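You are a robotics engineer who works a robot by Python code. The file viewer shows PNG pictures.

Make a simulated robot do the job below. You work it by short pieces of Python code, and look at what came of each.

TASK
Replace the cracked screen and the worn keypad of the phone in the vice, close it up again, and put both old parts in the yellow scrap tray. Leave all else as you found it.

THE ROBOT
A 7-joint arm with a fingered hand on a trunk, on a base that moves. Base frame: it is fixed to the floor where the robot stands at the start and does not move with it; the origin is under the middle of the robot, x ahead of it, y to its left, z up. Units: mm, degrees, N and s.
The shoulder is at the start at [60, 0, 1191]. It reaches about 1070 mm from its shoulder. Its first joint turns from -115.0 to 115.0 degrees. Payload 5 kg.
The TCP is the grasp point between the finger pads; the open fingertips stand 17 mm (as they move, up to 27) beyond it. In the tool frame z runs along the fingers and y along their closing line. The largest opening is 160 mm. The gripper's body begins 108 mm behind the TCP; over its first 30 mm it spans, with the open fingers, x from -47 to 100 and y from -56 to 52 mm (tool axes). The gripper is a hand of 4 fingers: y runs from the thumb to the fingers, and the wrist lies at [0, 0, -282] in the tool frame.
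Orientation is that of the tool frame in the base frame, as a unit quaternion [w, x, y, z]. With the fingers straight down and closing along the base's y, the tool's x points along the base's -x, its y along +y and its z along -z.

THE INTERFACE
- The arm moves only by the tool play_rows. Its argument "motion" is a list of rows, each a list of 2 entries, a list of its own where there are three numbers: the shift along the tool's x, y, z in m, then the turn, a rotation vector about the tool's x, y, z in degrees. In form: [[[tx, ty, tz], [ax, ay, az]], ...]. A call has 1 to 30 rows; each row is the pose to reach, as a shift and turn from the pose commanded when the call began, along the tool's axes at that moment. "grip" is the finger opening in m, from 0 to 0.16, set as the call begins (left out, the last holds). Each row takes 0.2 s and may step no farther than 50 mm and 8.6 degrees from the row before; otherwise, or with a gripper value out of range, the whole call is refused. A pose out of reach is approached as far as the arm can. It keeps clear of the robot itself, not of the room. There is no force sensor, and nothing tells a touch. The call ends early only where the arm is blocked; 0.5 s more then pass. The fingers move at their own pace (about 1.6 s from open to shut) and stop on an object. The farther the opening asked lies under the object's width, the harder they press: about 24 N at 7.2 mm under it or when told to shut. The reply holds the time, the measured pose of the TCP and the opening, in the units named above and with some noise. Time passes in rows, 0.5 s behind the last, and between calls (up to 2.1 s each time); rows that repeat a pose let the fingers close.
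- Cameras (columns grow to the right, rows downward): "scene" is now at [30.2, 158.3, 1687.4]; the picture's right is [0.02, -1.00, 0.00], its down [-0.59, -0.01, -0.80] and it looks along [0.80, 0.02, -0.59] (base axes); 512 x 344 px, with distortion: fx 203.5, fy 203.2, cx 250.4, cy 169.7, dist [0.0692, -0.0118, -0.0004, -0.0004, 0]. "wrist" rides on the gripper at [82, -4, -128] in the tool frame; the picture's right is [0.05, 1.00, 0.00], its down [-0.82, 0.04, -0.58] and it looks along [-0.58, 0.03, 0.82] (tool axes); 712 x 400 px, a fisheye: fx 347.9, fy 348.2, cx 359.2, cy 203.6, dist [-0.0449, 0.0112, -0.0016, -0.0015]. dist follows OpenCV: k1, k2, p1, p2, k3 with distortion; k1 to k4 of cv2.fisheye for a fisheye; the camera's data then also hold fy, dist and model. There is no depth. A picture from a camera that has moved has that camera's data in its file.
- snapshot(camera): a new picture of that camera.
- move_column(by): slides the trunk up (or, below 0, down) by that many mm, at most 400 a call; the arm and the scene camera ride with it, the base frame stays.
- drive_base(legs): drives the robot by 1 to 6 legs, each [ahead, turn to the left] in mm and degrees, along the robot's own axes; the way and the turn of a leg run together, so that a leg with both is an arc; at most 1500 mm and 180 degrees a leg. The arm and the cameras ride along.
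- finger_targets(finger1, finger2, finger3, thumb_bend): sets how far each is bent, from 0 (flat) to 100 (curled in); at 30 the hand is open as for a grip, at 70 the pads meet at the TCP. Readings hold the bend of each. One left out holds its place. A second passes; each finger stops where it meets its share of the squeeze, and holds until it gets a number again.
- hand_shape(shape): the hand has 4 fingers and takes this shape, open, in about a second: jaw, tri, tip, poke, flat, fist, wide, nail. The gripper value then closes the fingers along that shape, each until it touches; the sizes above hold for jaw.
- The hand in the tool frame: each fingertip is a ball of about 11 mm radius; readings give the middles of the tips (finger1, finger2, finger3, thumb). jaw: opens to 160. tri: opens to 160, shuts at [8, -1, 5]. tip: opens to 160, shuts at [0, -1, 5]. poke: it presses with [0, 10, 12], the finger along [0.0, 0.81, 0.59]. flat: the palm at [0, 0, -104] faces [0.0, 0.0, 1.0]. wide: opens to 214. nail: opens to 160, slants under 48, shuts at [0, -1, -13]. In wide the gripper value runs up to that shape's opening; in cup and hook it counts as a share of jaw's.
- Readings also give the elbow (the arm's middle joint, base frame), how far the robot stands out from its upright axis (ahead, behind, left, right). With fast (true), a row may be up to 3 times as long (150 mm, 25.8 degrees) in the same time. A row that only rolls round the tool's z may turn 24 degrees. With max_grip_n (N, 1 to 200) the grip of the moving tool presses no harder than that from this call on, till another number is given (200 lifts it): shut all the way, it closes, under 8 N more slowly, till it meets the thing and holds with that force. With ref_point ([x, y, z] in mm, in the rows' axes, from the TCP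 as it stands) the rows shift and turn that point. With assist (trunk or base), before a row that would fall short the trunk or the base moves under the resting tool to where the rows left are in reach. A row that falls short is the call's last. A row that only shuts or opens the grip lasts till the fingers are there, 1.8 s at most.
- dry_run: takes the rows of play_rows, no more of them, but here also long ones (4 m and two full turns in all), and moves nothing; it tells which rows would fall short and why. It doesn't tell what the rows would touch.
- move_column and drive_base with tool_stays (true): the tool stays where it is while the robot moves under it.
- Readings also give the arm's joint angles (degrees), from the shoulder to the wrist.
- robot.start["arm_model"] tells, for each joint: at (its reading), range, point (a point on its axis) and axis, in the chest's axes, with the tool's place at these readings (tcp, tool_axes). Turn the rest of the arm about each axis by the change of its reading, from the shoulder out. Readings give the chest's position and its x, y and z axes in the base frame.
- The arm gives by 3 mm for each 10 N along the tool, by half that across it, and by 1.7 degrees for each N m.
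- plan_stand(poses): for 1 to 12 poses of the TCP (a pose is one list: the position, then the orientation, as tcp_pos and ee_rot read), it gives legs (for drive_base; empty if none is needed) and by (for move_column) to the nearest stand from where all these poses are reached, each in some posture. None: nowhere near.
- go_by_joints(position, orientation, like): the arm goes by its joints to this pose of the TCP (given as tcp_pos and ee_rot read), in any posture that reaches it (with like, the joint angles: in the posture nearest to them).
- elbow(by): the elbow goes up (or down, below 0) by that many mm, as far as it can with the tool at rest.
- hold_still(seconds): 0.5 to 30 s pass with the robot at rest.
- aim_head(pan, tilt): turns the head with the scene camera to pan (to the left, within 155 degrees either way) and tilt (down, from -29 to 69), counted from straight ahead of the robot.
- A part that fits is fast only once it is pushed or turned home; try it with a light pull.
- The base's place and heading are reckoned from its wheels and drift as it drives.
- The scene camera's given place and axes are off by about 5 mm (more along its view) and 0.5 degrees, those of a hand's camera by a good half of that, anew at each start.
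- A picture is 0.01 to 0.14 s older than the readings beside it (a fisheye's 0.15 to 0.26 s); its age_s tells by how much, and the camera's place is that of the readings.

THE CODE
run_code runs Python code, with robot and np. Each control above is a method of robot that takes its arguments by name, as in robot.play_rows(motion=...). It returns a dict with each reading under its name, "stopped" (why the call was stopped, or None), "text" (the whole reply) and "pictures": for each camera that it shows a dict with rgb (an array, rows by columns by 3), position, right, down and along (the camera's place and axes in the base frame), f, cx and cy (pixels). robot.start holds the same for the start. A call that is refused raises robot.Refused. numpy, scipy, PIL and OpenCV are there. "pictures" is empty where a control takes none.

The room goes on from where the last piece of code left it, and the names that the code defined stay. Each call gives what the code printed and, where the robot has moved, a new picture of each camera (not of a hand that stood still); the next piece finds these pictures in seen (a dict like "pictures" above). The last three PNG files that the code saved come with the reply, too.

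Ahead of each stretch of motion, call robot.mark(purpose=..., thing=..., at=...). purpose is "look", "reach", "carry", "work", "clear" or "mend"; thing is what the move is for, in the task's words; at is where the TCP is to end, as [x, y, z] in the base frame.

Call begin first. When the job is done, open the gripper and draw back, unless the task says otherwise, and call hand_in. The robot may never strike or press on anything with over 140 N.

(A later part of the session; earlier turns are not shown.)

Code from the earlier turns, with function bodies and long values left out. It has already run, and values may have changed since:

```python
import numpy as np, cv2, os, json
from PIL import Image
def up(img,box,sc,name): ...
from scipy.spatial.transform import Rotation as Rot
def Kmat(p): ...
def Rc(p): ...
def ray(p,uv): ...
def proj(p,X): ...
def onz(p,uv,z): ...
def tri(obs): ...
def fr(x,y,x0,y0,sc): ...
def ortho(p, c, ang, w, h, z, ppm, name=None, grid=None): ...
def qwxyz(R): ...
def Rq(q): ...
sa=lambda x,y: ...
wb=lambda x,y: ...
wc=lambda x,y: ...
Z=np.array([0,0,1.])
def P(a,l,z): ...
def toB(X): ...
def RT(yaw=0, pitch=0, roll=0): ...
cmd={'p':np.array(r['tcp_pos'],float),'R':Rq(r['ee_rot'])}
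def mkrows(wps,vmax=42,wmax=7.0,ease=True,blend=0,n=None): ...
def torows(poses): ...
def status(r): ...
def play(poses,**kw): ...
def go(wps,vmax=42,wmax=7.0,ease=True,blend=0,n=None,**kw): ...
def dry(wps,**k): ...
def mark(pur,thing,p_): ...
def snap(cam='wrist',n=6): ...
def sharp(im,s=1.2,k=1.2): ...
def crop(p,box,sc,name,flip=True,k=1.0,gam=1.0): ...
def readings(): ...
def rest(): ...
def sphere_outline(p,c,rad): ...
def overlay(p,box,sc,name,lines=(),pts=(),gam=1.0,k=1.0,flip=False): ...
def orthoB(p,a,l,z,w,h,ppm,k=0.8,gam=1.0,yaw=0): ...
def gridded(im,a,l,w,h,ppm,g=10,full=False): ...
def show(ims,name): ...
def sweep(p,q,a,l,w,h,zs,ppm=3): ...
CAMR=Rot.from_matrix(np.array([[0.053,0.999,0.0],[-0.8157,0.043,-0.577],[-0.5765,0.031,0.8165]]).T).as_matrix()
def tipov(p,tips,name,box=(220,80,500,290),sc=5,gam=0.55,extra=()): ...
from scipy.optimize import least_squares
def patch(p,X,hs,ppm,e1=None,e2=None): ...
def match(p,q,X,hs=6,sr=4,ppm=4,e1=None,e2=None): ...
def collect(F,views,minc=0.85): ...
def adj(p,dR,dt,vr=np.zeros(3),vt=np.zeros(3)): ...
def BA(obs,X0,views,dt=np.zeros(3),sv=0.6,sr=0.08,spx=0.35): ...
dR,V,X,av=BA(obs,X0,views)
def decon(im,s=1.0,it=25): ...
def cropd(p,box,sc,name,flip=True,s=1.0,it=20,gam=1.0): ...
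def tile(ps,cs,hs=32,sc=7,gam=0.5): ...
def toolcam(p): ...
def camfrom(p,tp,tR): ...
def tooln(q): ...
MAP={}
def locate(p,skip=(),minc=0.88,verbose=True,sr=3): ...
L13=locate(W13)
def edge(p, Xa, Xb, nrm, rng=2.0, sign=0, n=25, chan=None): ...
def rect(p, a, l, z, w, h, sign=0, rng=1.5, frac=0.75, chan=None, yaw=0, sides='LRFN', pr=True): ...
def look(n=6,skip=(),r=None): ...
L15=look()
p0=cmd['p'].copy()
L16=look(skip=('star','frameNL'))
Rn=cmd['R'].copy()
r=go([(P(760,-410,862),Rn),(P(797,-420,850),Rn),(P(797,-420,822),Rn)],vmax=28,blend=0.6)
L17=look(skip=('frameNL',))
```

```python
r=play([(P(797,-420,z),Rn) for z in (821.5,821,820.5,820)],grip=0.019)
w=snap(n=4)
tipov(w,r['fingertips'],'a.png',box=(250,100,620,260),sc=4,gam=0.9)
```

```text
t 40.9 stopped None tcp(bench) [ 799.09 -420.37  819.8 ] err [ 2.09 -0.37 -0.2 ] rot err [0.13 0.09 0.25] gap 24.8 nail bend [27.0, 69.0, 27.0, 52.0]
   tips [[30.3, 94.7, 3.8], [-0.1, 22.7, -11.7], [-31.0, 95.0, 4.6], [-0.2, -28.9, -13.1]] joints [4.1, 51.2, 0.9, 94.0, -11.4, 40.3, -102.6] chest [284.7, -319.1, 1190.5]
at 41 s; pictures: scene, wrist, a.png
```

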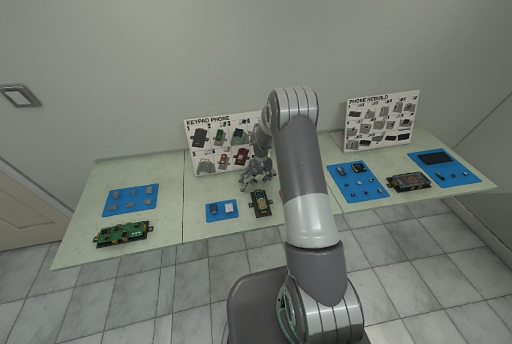

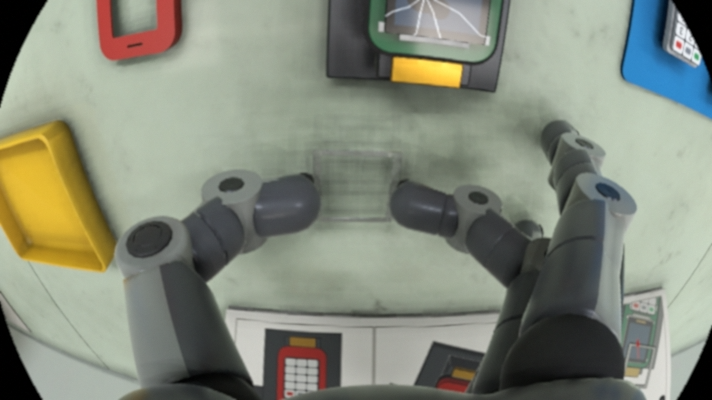

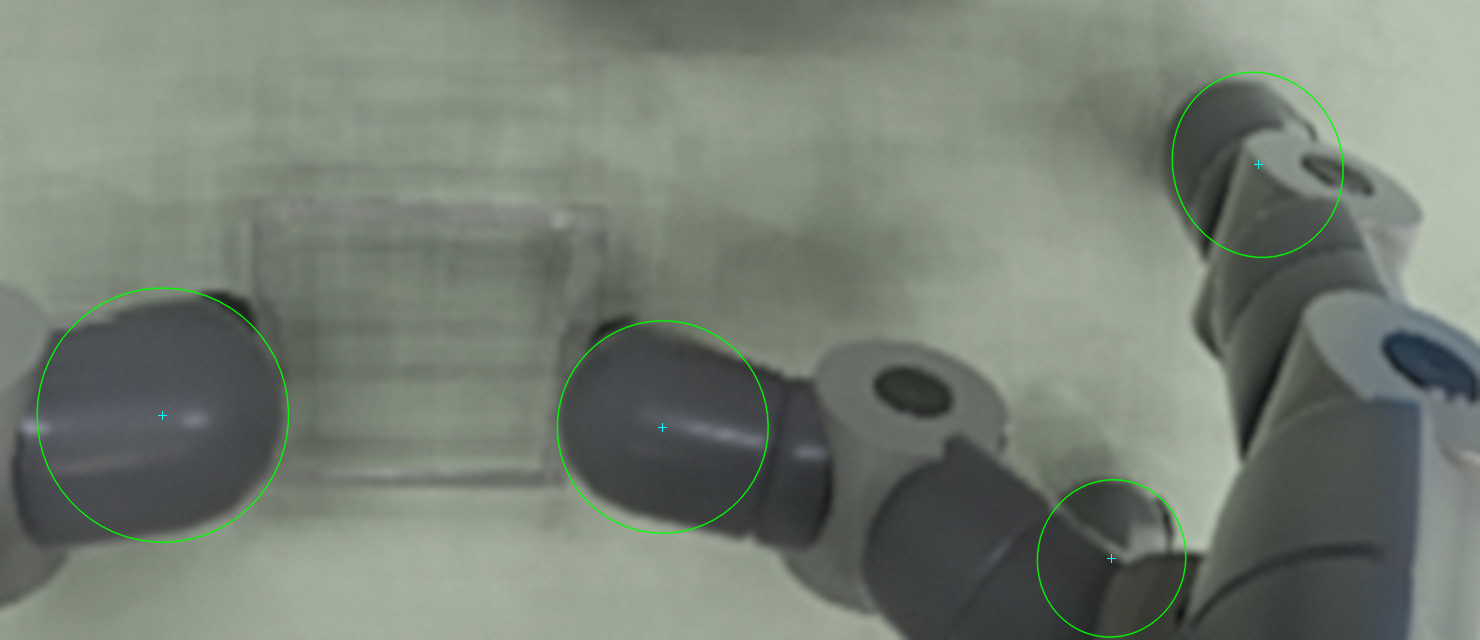

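```python
Rr=RT(0.45,0,7.5)
r=go([(P(797,-420,812),RT(0.45,0,5)),(P(797,-420,802.8),Rr)],vmax=5,wmax=3)
w=snap(n=6);w['rd']=r;W18=w
tipov(w,r['fingertips'],'a.png',box=(250,100,620,260),sc=4,gam=0.9)
```

```text
t 42.6 stopped None tcp(bench) [ 797.66 -419.62  803.5 ] err [0.66 0.38 0.7 ] rot err [0.12 0.2  0.31] gap 25.6 nail bend [27.0, 69.0, 27.0, 52.0]
   tips [[30.3, 94.7, 3.8], [-0.1, 22.7, -11.7], [-31.0, 95.0, 4.6], [-0.2, -28.9, -13.1]] joints [12.5, 54.1, 7.5, 92.4, -8.0, 40.5, -110.1] chest [284.5, -319.3, 1190.5]
at 43 s; pictures: scene, wrist, a.png
```

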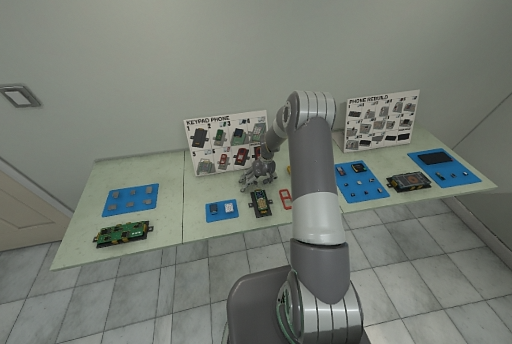

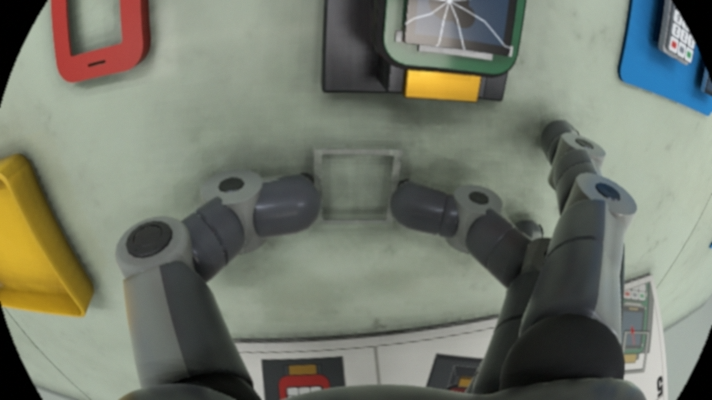

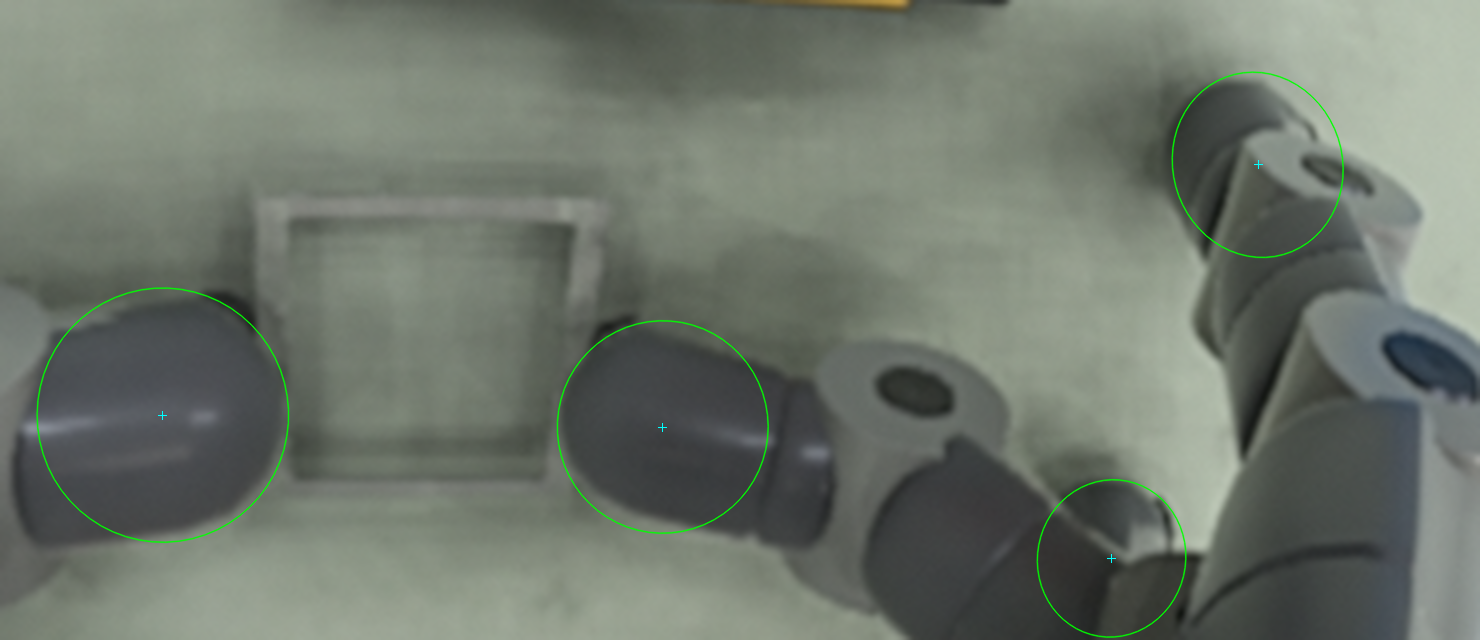

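```python
mark('clear','frame of the screen',P(797,-420,850))
r=play([(cmd['p'],cmd['R'])]*3,grip=0.044)
W19=snap(n=6);W19['rd']=r
tipov(W19,r['fingertips'],'a.png',box=(250,100,620,260),sc=4,gam=0.9)
```

```text
t 44.5 stopped None tcp(bench) [ 797.92 -419.5   804.  ] err [0.92 0.5  1.2 ] rot err [-0.02  0.1   0.42] gap 46.5 nail bend [2.0, 63.0, 3.0, 43.0]
   tips [[30.2, 124.0, -15.5], [0.1, 32.3, -12.1], [-30.0, 120.6, -11.5], [0.1, -38.1, -13.9]] joints [12.3, 54.1, 7.4, 92.4, -8.1, 40.6, -110.0] chest [284.5, -319.3, 1190.5]
at 44 s; pictures: scene, wrist, a.png
```

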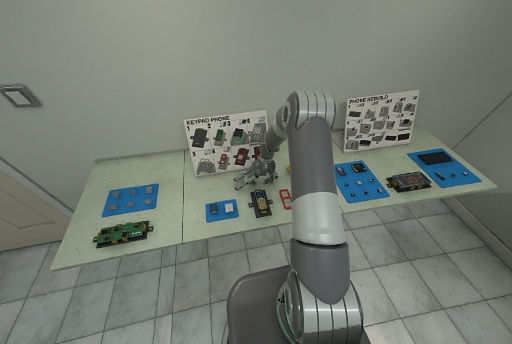

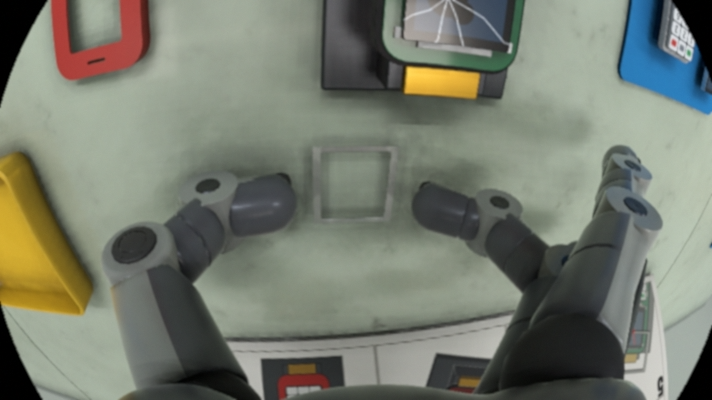

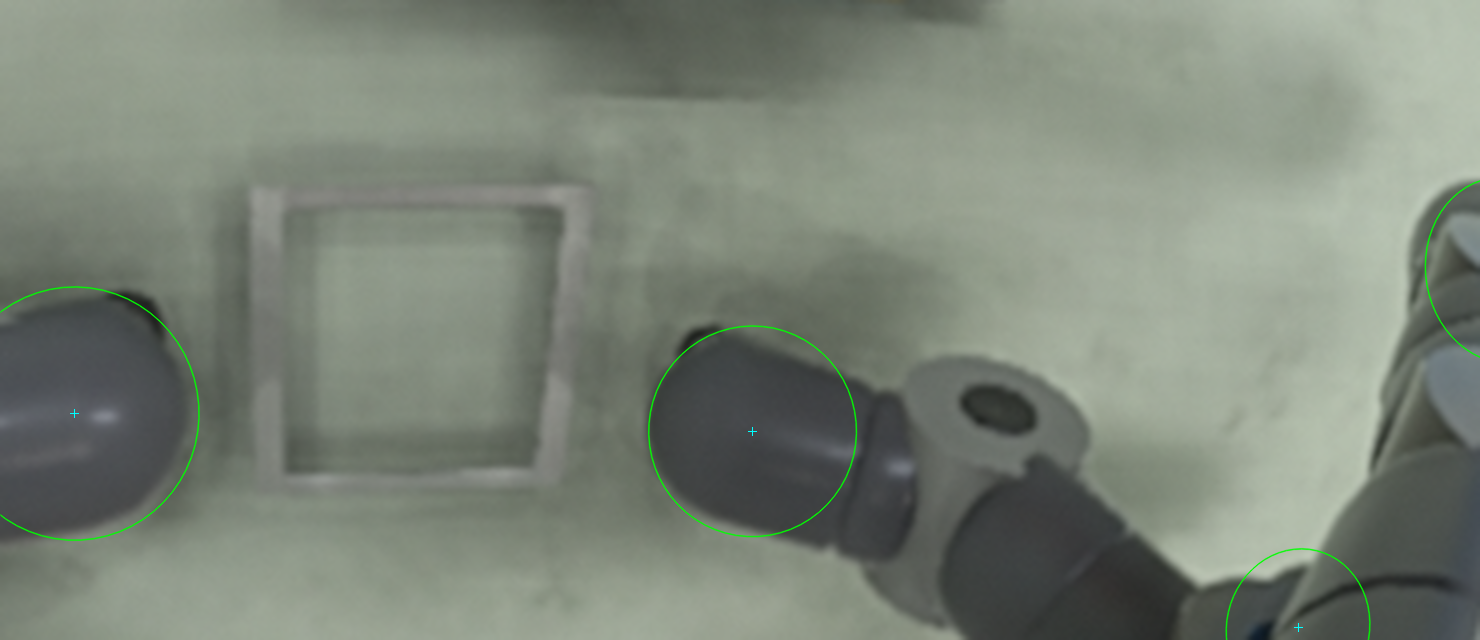

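```python
for v in (av['11'],av['12']): rect(v,657,-400.45,836.5,36,46,0,rng=1.0,frac=0.5,chan=(1,-1,0))
Rn=RT(0.2,0,0)
mark('reach','worn keypad',P(657,-398.4,836.2))
rows=mkrows([(P(797,-420,825),RT(0.4,0,5)),(P(780,-414,862),RT(0.3,0,1)),(P(680,-399,866),Rn),(P(657,-398.4,856),Rn)],vmax=34,blend=0.5)
rows+=[(P(657,-398.4,z),Rn) for z in (848,841,837.5,836.2)]
r=play(rows)
L20=look(skip=('frameNL',))
show([gridded(orthoB(L20,680,-400,837,70,130,9,k=1.2,gam=0.8),680,-400,70,130,9,5)],'a.png')
```

```text
z 836.5 a 656.72 l -400.74 w 36.23 h 47.11 yaw 1.19 {'L': (17.83, 0.18), 'R': (18.4, -0.01), 'F': (23.28, 4.57), 'N': (23.83, 0.01)}
  z 836.5 a 656.97 l -400.72 w 36.26 h 47.62 yaw 0.20 {'L': (17.86, 0.29), 'R': (18.4, -0.07), 'F': (23.78, 0.56), 'N': (23.84, 0.04)}
t 47.1 stopped None tcp(bench) [ 656.45 -399.81  836.2 ] err [-0.55 -1.41  0.  ] rot err [ 0.23 -0.04  0.17] gap 46.5 nail bend [2.0, 63.0, 2.0, 50.0]
   tips [[30.2, 124.0, -15.5], [0.1, 32.3, -12.1], [-29.6, 124.0, -15.2], [-0.3, -34.3, -12.6]] joints [2.2, 37.8, 1.0, 121.9, -7.4, 23.5, -95.4] chest [284.7, -319.2, 1190.6]
located tcp [ 657.34 -398.75  837.67] rpy [0.06 0.02 0.41] vs reading [0.88 1.07 1.47] [-0.11 -0.    0.  ] n 20 med/max px 0.35 0.86 ['orgL', 'orgR', 'vfl', 'tabL']
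   located - cmd [ 0.34 -0.35  1.47]
at 47 s; pictures: scene, wrist, a.png
```

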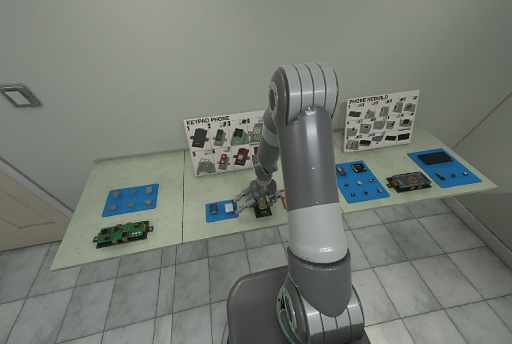

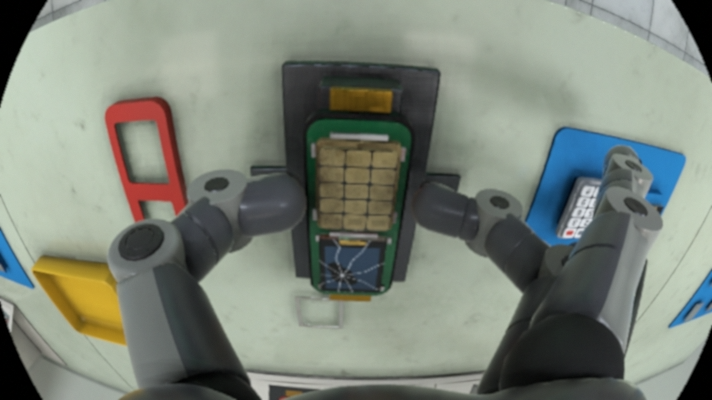

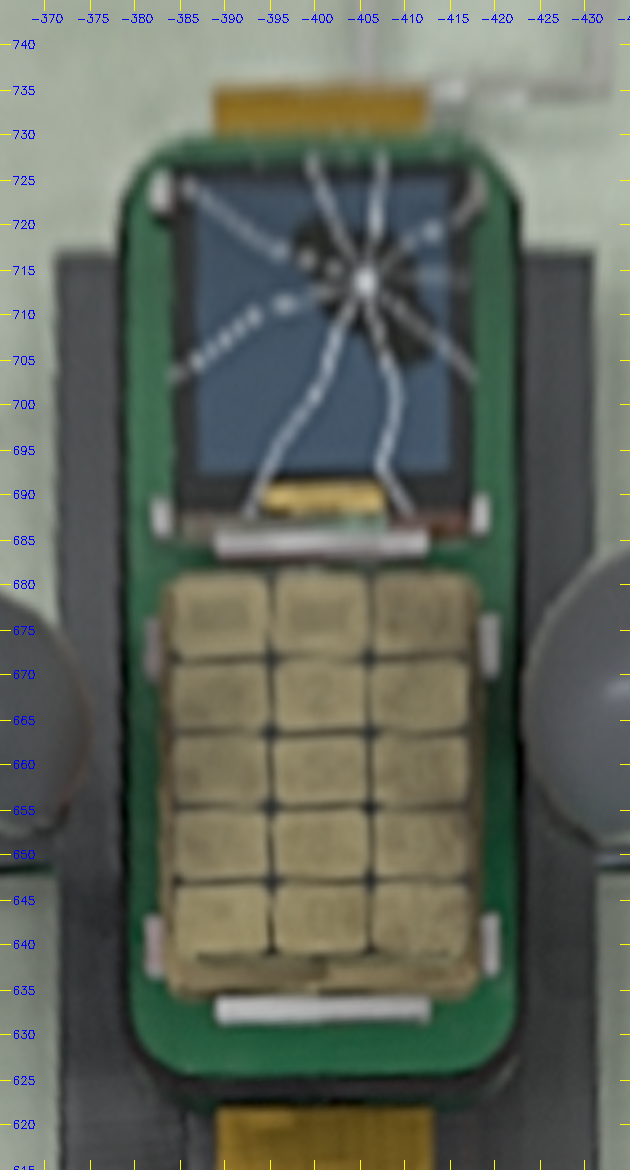

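```python
r=play([(cmd['p'],cmd['R'])]*3,grip=0.0,max_grip_n=10)
L21=look(skip=('frameNL',))
tipov(L21,r['fingertips'],'a.png',box=(250,100,470,260),sc=6,gam=0.7)
```

```text
t 49.2 stopped None tcp(bench) [ 657.58 -398.53  836.6 ] err [ 0.58 -0.13  0.4 ] rot err [ 0.11 -0.02  0.17] gap 25.4 nail bend [22.0, 69.0, 22.0, 52.0]
   tips [[29.7, 100.4, 2.2], [0.2, 22.9, -10.9], [-30.4, 101.8, 2.4], [-0.4, -28.2, -13.8]] joints [2.1, 37.7, 0.9, 121.9, -7.4, 23.6, -95.3] chest [284.6, -319.2, 1190.6]
located tcp [ 657.47 -398.78  836.64] rpy [-0.   -0.1   0.44] vs reading [-0.1  -0.26  0.04] [-0.08 -0.04  0.03] n 22 med/max px 0.43 3.67 ['orgL', 'orgR', 'tabL', 'mfl', 'spot3', 'ribs']
   located - cmd [ 0.47 -0.38  0.44]
at 49 s; pictures: scene, wrist, a.png
```

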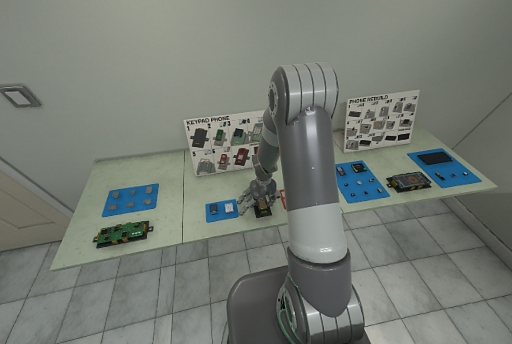

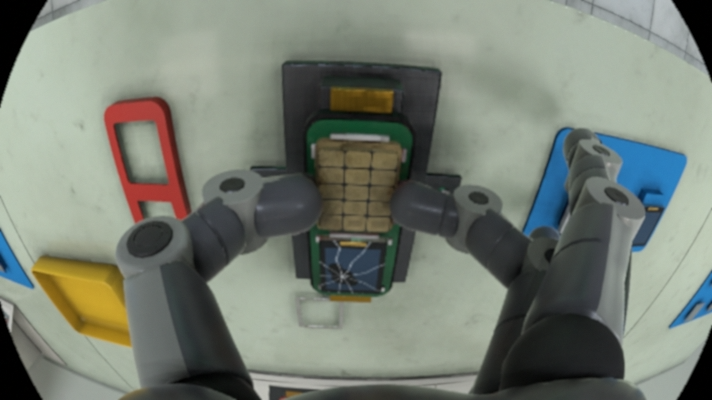

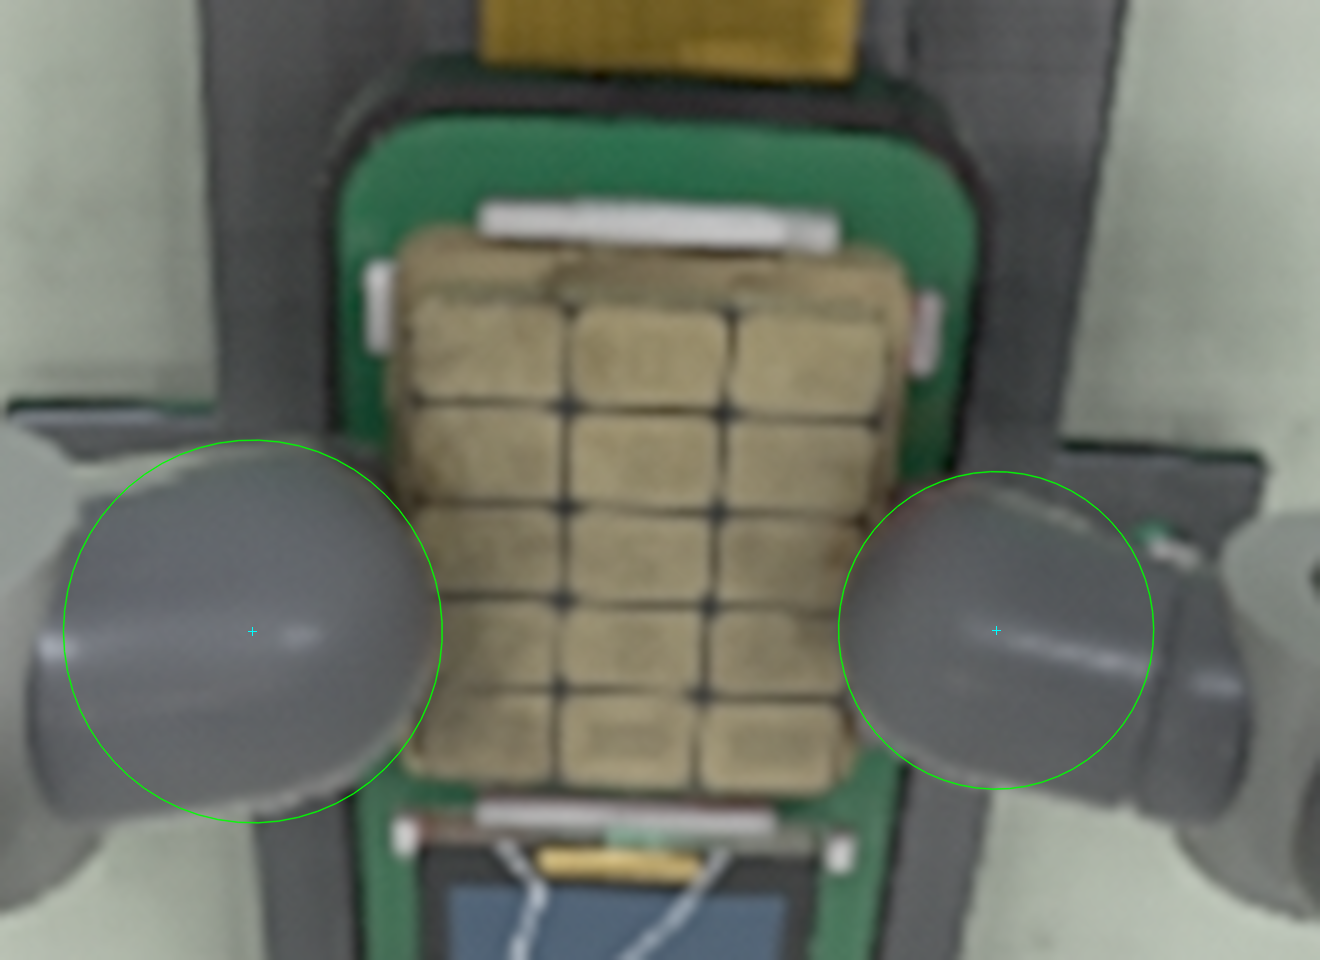

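```python
p0=cmd['p'].copy();G_key=L21
mark('carry','worn keypad',P(825,-665,806))
r=play([(p0+Z*d,cmd['R']) for d in (1.5,3.5,6,11,18,24,26,26.3)])
L22=look(skip=('key','frameNL'))
tipov(L22,r['fingertips'],'a.png',box=(250,60,470,260),sc=5,gam=0.7)
ims=[gridded(orthoB(v,830,-665,822,190,160,3.5),830,-665,190,160,3.5,20) for v in (av['2'],av['12'],L17,L13)]
Image.fromarray(np.vstack([np.hstack(ims[:2]),np.hstack(ims[2:])])).save('b.png')
```

```text
t 51.0 stopped None tcp(bench) [ 658.67 -399.04  862.6 ] err [ 1.67 -0.64  0.1 ] rot err [ 0.23 -0.04  0.17] gap 25.4 nail bend [27.0, 69.0, 24.0, 52.0]
   tips [[29.5, 94.4, 4.7], [0.2, 22.9, -10.9], [-30.8, 98.3, 3.5], [-0.4, -28.2, -13.8]] joints [2.4, 34.1, 1.3, 122.5, -8.4, 27.0, -96.2] chest [284.6, -319.1, 1190.6]
located tcp [ 657.92 -399.27  862.05] rpy [ 0.14 -0.07  0.47] vs reading [-0.74 -0.23 -0.55] [-0.05 -0.06  0.09] n 16 med/max px 0.34 1.03 ['vfl', 'vfr', 'tabL']
   located - cmd [ 0.92 -0.87 -0.45]
at 51 s; pictures: scene, wrist, a.png, b.png
```

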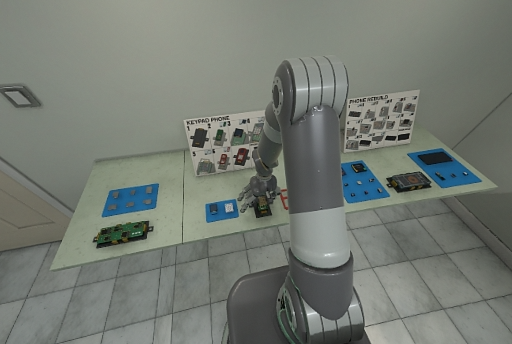

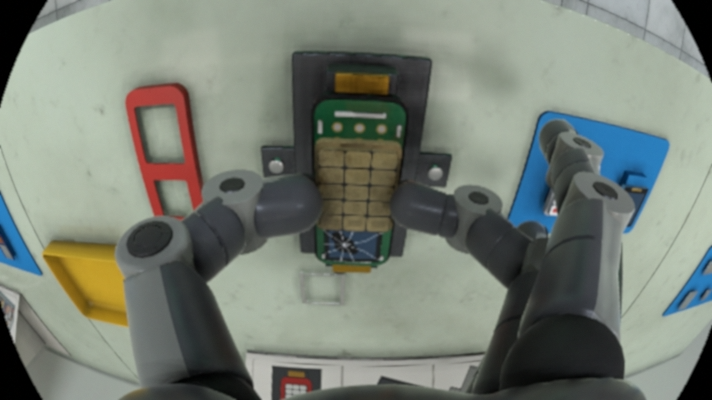

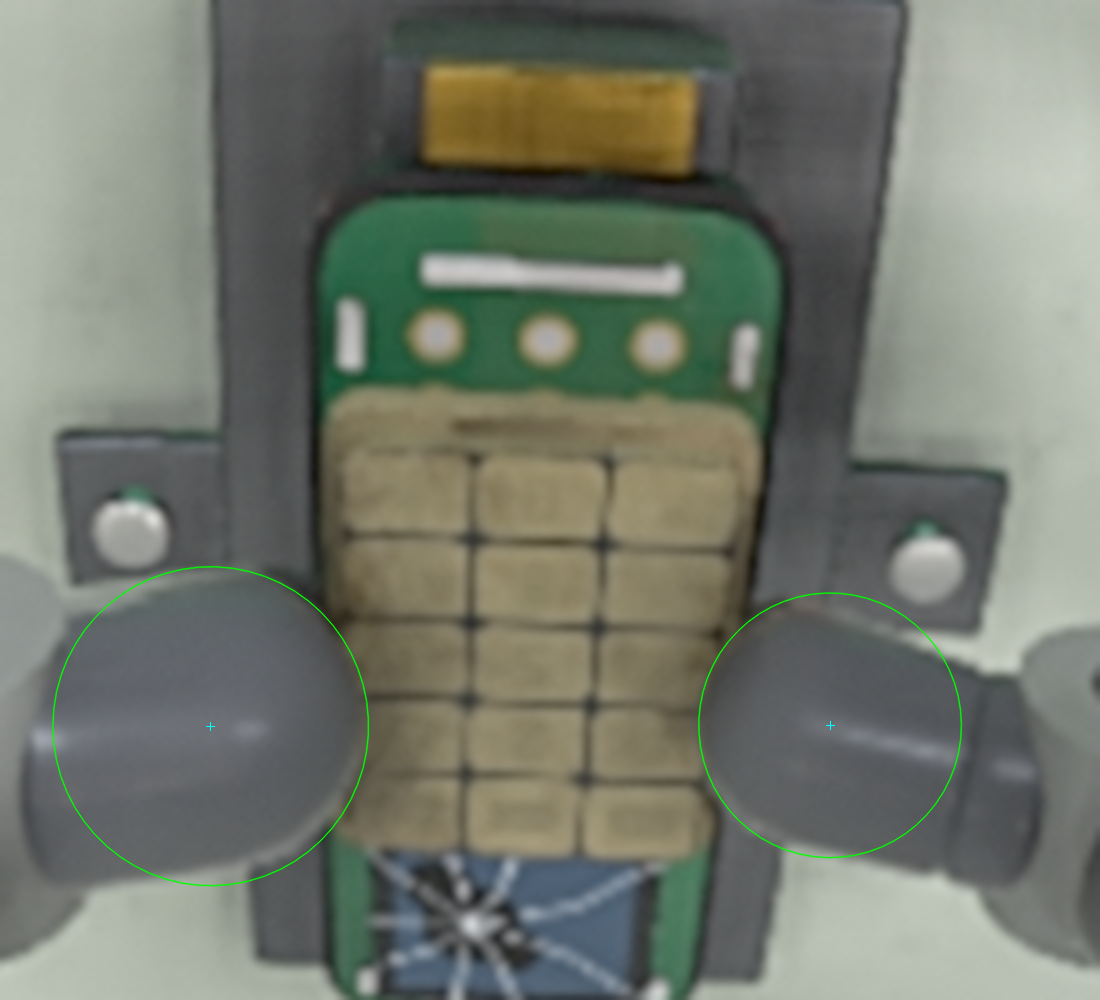

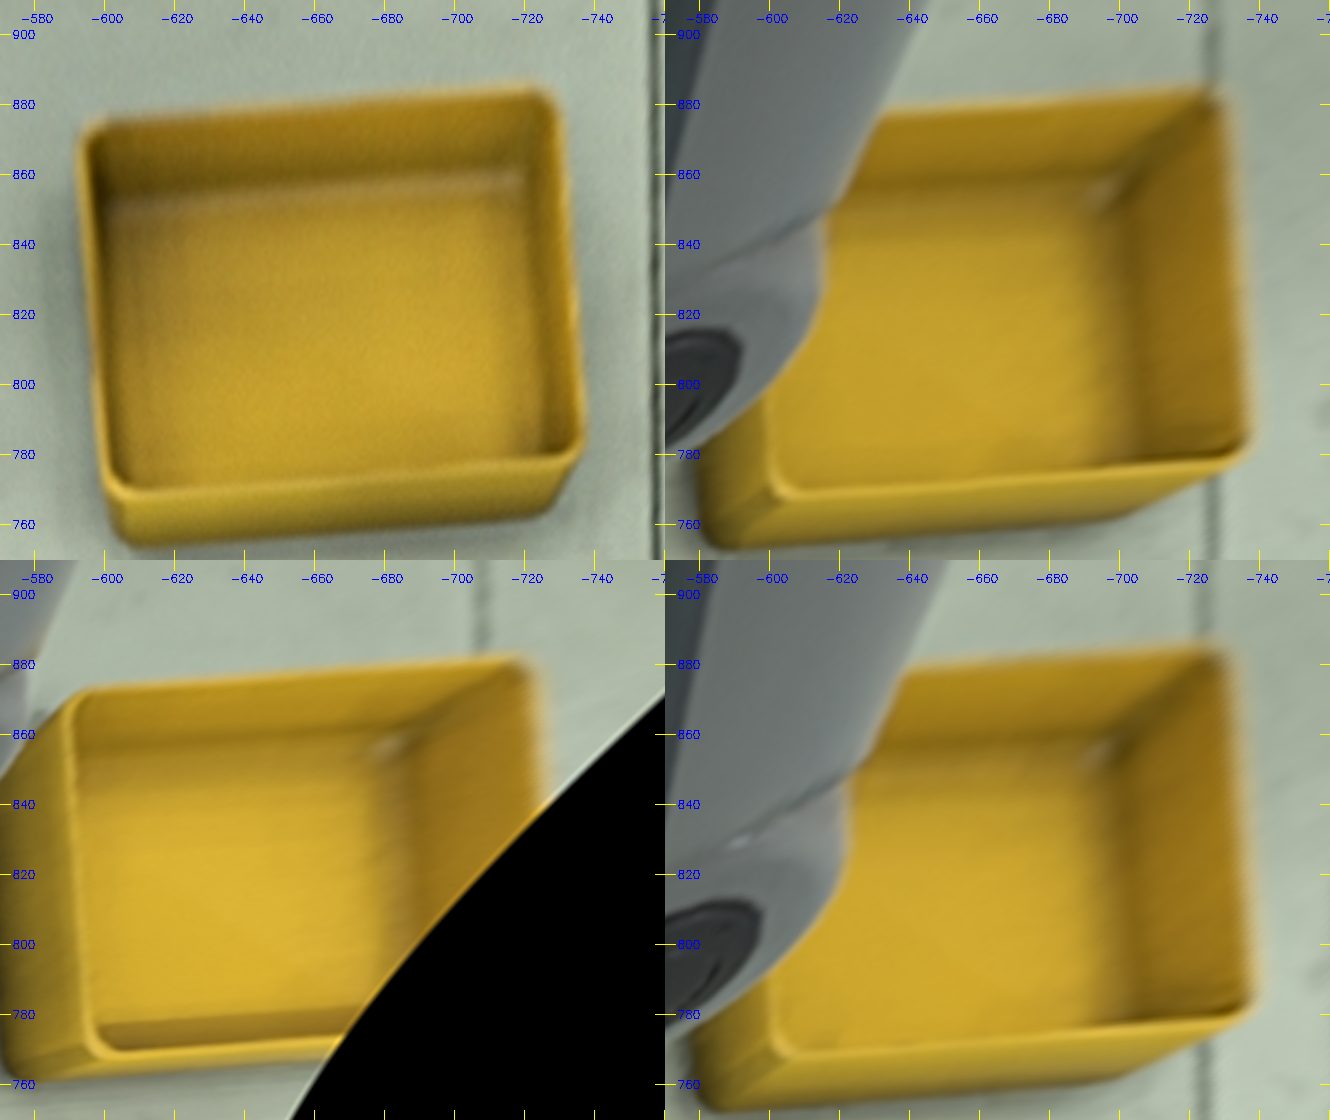

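```python
def onx(p,uv,x):
    d=np.atleast_2d(ray(p,uv));return p['position']+d*((x-p['position'][0])/d[:,0])[:,None]
tc=toolcam(L22)
for x in (12,15):
    print('closed thumb DIP centre/outer',onx(tc,[(230,185),(202,189),(232,171)],x))
    print('closed finger DIP centre/outer',onx(tc,[(478,198),(502,207),(478,185)],x-2))
    print('open thumb DIP',onx(tc,[(207,186),(179,192)],x),'open finger',onx(tc,[(498,202),(522,210)],x-2))
print('thumb PIP',onx(tc,[(148,240),(114,252)],16))
```

```text
closed thumb DIP centre/outer [[ 12.   -51.24 -19.66]
 [ 12.   -62.24 -23.09]
 [ 12.   -53.86  -8.98]]
closed finger DIP centre/outer [[ 10.    46.23 -18.51]
 [ 10.    55.14 -24.03]
 [ 10.    49.2   -8.56]]
open thumb DIP [[ 12.   -60.88 -20.86]
 [ 12.   -71.74 -25.71]] open finger [[ 10.    54.51 -20.66]
 [ 10.    63.9  -25.51]]
closed thumb DIP centre/outer [[ 15.   -49.24 -24.27]
 [ 15.   -59.77 -27.56]
 [ 15.   -51.75 -14.06]]
closed finger DIP centre/outer [[ 13.    44.13 -23.05]
 [ 13.    52.66 -28.34]
 [ 13.    46.97 -13.51]]
open thumb DIP [[ 15.   -58.46 -25.43]
 [ 15.   -68.86 -30.07]] open finger [[ 13.    52.06 -25.11]
 [ 13.    61.06 -29.75]]
thumb PIP [[ 16.   -67.56 -58.61]
 [ 16.   -78.13 -65.83]]
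at 51 s; pictures: none, as the robot has not moved
```

```python
Rt=RT(4,0,6.5)
rows=mkrows([(P(760,-535,868),RT(2,0,3)),(P(849,-651,856),Rt),(P(849,-651,822),Rt)],vmax=40,blend=0.6)
rows+=[(P(849,-651,z),Rt) for z in (814,810,808.5)]
r=play(rows)
W23=snap(n=4);W23['rd']=r
```

```text
t 54.3 stopped None tcp(bench) [ 850.18 -650.64  807.9 ] err [ 1.18  0.36 -0.6 ] rot err [-0.06 -0.1  -0.11] gap 25.3 nail bend [27.0, 69.0, 24.0, 52.0]
   tips [[29.5, 94.4, 4.7], [0.2, 22.9, -10.9], [-30.8, 98.3, 3.5], [-0.4, -28.2, -13.8]] joints [28.6, 66.5, 6.4, 63.6, -16.8, 62.0, -135.4] chest [284.7, -319.3, 1190.5]
at 54 s; pictures: scene, wrist
```

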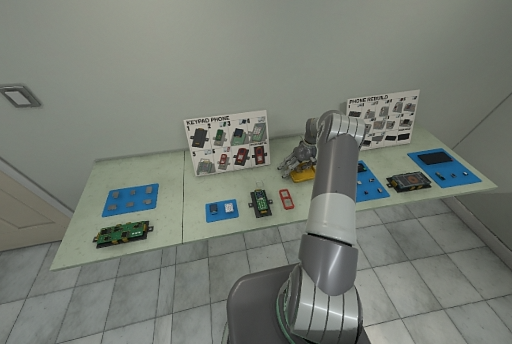

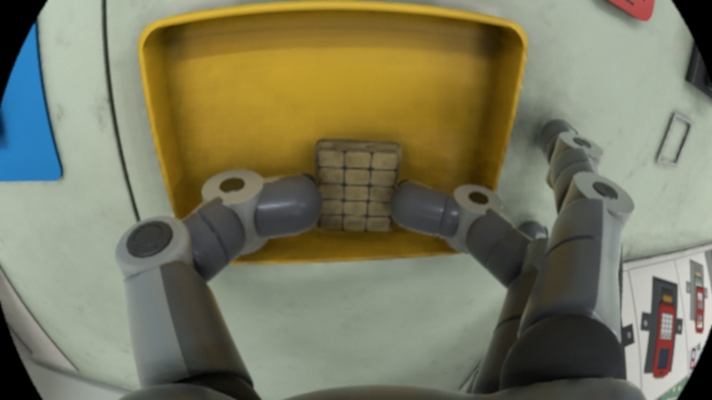

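```python
rect(L21,707.3,-400.6,837,33.5,38,+1,rng=1.0,frac=0.5,chan=(0,1,0))
mark('clear','worn keypad',P(849,-651,850))
r=play([(cmd['p'],cmd['R'])]*2,grip=0.037)
W24=snap(n=2);Image.fromarray(W24['rgb']).save('a.png')
Rn=RT(0.1,0,0)
mark('reach','cracked screen',P(707.2,-398.3,836.1))
r=go([(P(849,-651,850),Rt),(P(800,-560,872),RT(2.5,0,4)),(P(715,-412,868),Rn),(P(707.2,-398.3,858),Rn)],vmax=40,blend=0.5)
L25=look(n=8,skip=('key','frameNL'))
show([gridded(orthoB(L25,680,-400,834,70,130,9,k=1.2,gam=0.8),680,-400,70,130,9,5)],'b.png')
```

```text
z 837.0 a 707.23 l -400.66 w 33.68 h 39.36 yaw -0.07 {'L': (16.78, 1.13), 'R': (16.9, 0.92), 'F': (19.62, 0.41), 'N': (19.75, -2.73)}
t 55.9 stopped None tcp(bench) [ 850.27 -650.68  807.9 ] err [ 1.27  0.32 -0.6 ] rot err [-0.06 -0.1  -0.11] gap 37.6 nail bend [13.0, 65.0, 12.0, 50.0]
   tips [[29.7, 112.2, -5.2], [-1.0, 29.4, -11.9], [-30.5, 112.3, -5.5], [-0.2, -31.7, -14.4]] joints [28.6, 66.5, 6.4, 63.6, -16.8, 62.0, -135.4] chest [284.7, -319.3, 1190.5]
t 58.2 stopped None tcp(bench) [ 707.92 -398.66  858.9 ] err [ 0.72 -0.36  0.9 ] rot err [-0.15 -0.21  0.02] gap 37.4 nail bend [2.0, 65.0, 4.0, 50.0]
   tips [[30.1, 124.6, -14.9], [-1.0, 29.4, -11.9], [-30.1, 121.5, -11.1], [-0.2, -31.7, -14.4]] joints [2.3, 38.6, 1.3, 113.5, -10.2, 32.2, -96.8] chest [284.7, -319.2, 1190.7]
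located tcp [ 709.1  -401.31  859.25] rpy [-0.11 -0.19  0.  ] vs reading [ 1.19 -2.65  0.35] [ 0.06 -0.03 -0.02] n 5 med/max px 0.39 0.63 []
   located - cmd [ 1.9  -3.01  1.25]
at 58 s; pictures: scene, wrist, a.png, b.png
```

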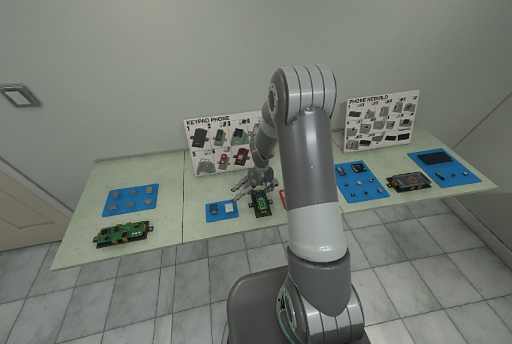

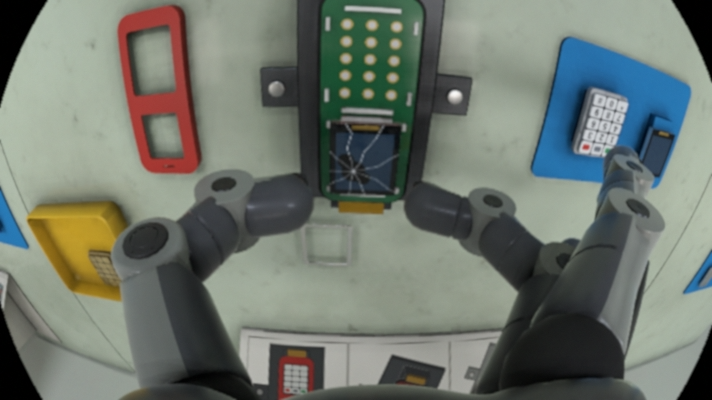

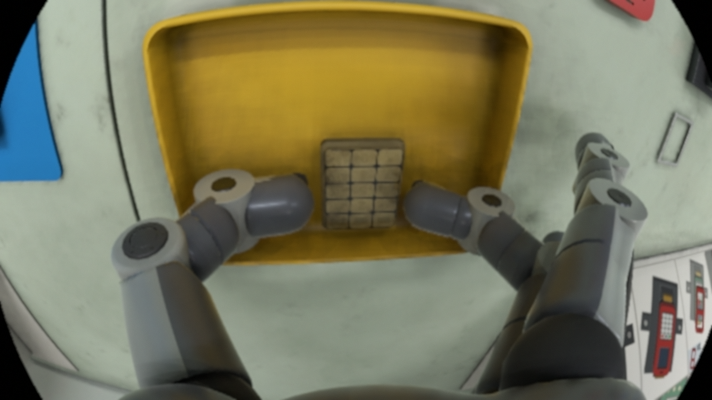

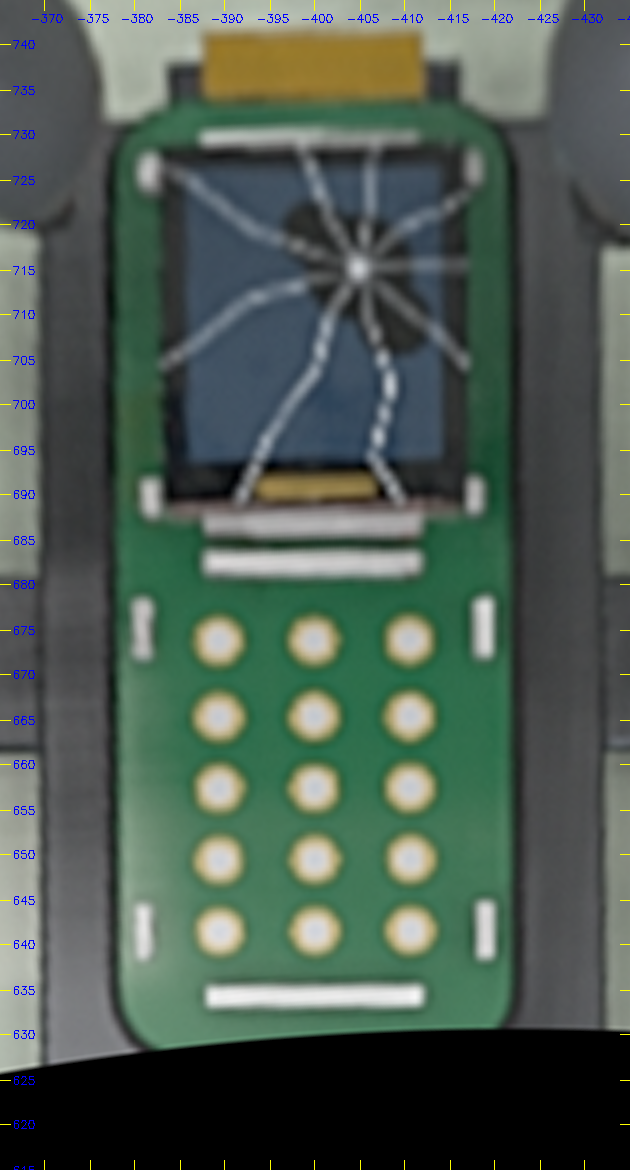

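```python
def locate(p,skip=(),minc=0.88,verbose=True,only=None,sp=1.5):
    rd=p['rd'];tR0=Rot.from_matrix(np.stack([Rq(rd['ee_rot']),Rc(p)@CAMR.T])).mean().as_matrix() if 'tp' not in p else p['tR0']
    tp0=np.array(rd['tcp_pos'],float)
    def mk(x): return camfrom(p,tp0+x[:3],Rot.from_rotvec(np.radians(x[3:])).as_matrix()@tR0)
    x=np.zeros(6)
    for sr in (6,2):
        q=mk(x);Xs=[];uvs=[];ns=[]
        for n,(Xn,hs,refs) in MAP.items():
            if any(n.startswith(k) for k in skip): continue
            if only and not any(n.startswith(k) for k in only): continue
            uv=proj(q,Xn)
            if not(10<uv[0]<702 and 8<uv[1]<392): continue
            d=(Xn-q['position']);d/=np.linalg.norm(d)
            ref=max(refs,key=lambda v:np.dot(d,(Xn-v['position'])/np.linalg.norm(Xn-v['position'])))
            c,uv,off=match(ref,q,Xn,hs,sr if not n.startswith('dome') else min(sr,3.5))
            if c>minc: Xs.append(Xn);uvs.append(uv);ns.append(n)
        if not Xs:
            print('no features');q['tR0']=tR0;return q
        Xs=np.array(Xs);uvs=np.array(uvs)
        x=least_squares(lambda x:np.r_[x[:3]/sp,x[3:]/0.1,((np.atleast_2d(proj(mk(x),Xs))-uvs)/0.3).ravel()],x,loss='soft_l1',f_scale=1.0).x
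    q=mk(x);e=np.linalg.norm(np.atleast_2d(proj(q,Xs))-uvs,axis=1);q['tR0']=tR0;q['obs']=dict(zip(ns,uvs))
    if verbose: print('located tcp',toB(q['tp']),'rpy',toB(np.degrees(Rot.from_matrix(q['tR']@RT().T).as_rotvec())),'vs reading',toB(x[:3]),toB(x[3:]),'n',len(ns),'med/max px %.2f %.2f'%(np.median(e),e.max()),[n for n,ee in zip(ns,e) if ee>0.7])
    return q
L25=locate(L25,skip=('key','frameNL'))
r=play([(P(707.0,-398.3,z),Rn) for z in (851,844,839,836.6,835.9)])
r=play([(cmd['p'],cmd['R'])]*3,grip=0.0,max_grip_n=10)
L26=look(n=8,skip=('key','frameNL'))
tipov(L26,r['fingertips'],'a.png',box=(250,100,470,260),sc=6,gam=0.7)
```

```text
Traceback (most recent call last):
  File "code43", line 25, in <module>
    L25=locate(L25,skip=('key','frameNL'))
  File "code43", line 3, in locate
    rd=p['rd'];tR0=Rot.from_matrix(np.stack([Rq(rd['ee_rot']),Rc(p)@CAMR.T])).mean().as_matrix() if 'tp' not in p else p['tR0']
                                                                                                                       ~^^^^^^^
KeyError: 'tR0'
at 58 s; pictures: none, as the robot has not moved
```

```python
L25['tR0']=Rq(L25['rd']['ee_rot'])
L25=locate(L25,skip=('key','frameNL'))
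r=play([(P(707.0,-398.3,z),Rn) for z in (851,844,839,836.6,835.9)])
r=play([(cmd['p'],cmd['R'])]*3,grip=0.0,max_grip_n=10)
L26=look(n=8,skip=('key','frameNL'))
tipov(L26,r['fingertips'],'a.png',box=(250,100,470,260),sc=6,gam=0.7)
```

```text
located tcp [ 708.81 -402.14  860.64] rpy [-0.21 -0.33 -0.  ] vs reading [ 0.9  -3.48  1.74] [-0.06 -0.12 -0.12] n 11 med/max px 0.18 0.47 []
t 59.5 stopped None tcp(bench) [ 707.3  -399.18  835.4 ] err [ 0.3  -0.88 -0.5 ] rot err [-0.02 -0.11  0.02] gap 37.4 nail bend [2.0, 65.0, 4.0, 50.0]
   tips [[30.1, 124.6, -14.9], [-1.0, 29.4, -11.9], [-30.1, 121.5, -11.1], [-0.2, -31.7, -14.4]] joints [2.5, 41.5, 1.4, 112.9, -9.8, 29.6, -95.9] chest [284.7, -319.1, 1190.6]
t 61.4 stopped None tcp(bench) [ 707.38 -398.68  835.6 ] err [ 0.38 -0.38 -0.3 ] rot err [-0.02 -0.11  0.02] gap 24.4 nail bend [22.0, 70.0, 20.0, 53.0]
   tips [[29.7, 101.2, 1.8], [0.1, 21.8, -11.7], [-30.4, 103.0, 0.8], [-0.3, -27.4, -14.0]] joints [2.4, 41.4, 1.4, 112.9, -9.8, 29.6, -95.9] chest [284.6, -319.1, 1190.6]
located tcp [ 707.26 -398.79  835.96] rpy [-0.07 -0.25  0.1 ] vs reading [-0.12 -0.12  0.36] [ 0.01 -0.12 -0.02] n 11 med/max px 0.16 0.54 []
   located - cmd [ 0.26 -0.49  0.06]
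at 61 s; pictures: scene, wrist, a.png
```

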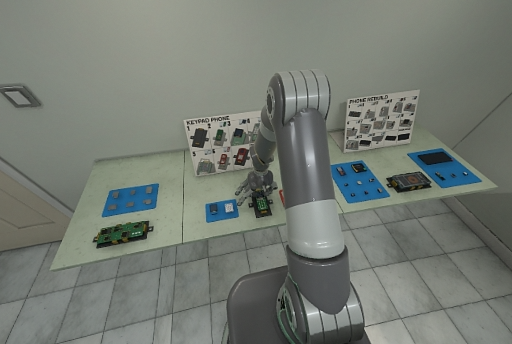

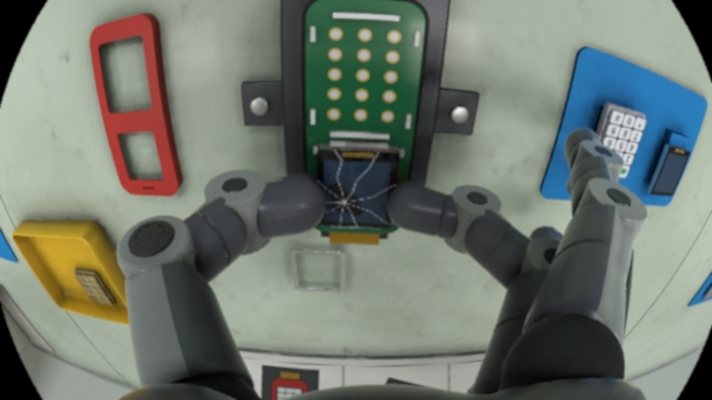

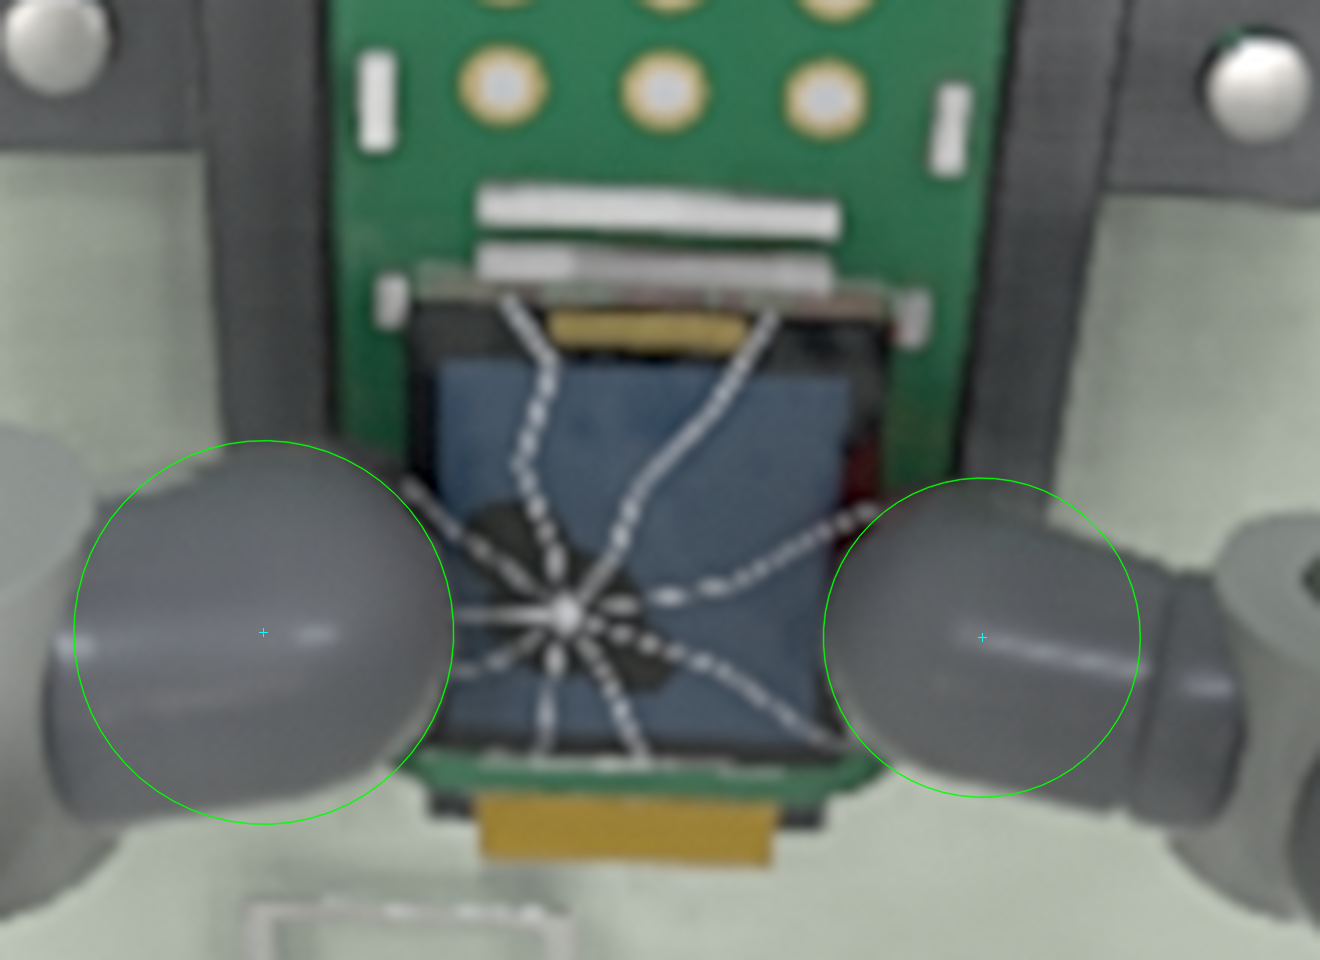

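```python
p0=cmd['p'].copy();G_scr=L26
mark('carry','cracked screen',P(802,-653,809))
r=play([(p0+Z*d,cmd['R']) for d in (1.5,3.5,6,11,18,24,26,26.3)])
L27=look(skip=('key','frameNL','star'))
tipov(L27,r['fingertips'],'a.png',box=(250,60,470,260),sc=5,gam=0.7)
```

```text
t 63.3 stopped None tcp(bench) [ 707.86 -397.68  861.4 ] err [ 0.86  0.62 -0.8 ] rot err [-0.02 -0.11  0.02] gap 24.4 nail bend [27.0, 70.0, 27.0, 53.0]
   tips [[29.9, 94.9, 4.7], [0.1, 21.8, -11.7], [-29.2, 93.6, 5.3], [-0.3, -27.4, -14.0]] joints [2.6, 38.1, 1.7, 113.5, -10.7, 32.7, -96.6] chest [284.7, -319.2, 1190.6]
located tcp [ 707.26 -398.5   861.77] rpy [-0.06 -0.26  0.09] vs reading [-0.6  -0.82  0.37] [ 0.   -0.09 -0.02] n 13 med/max px 0.14 0.47 []
   located - cmd [ 0.26 -0.2  -0.43]
at 63 s; pictures: scene, wrist, a.png
```

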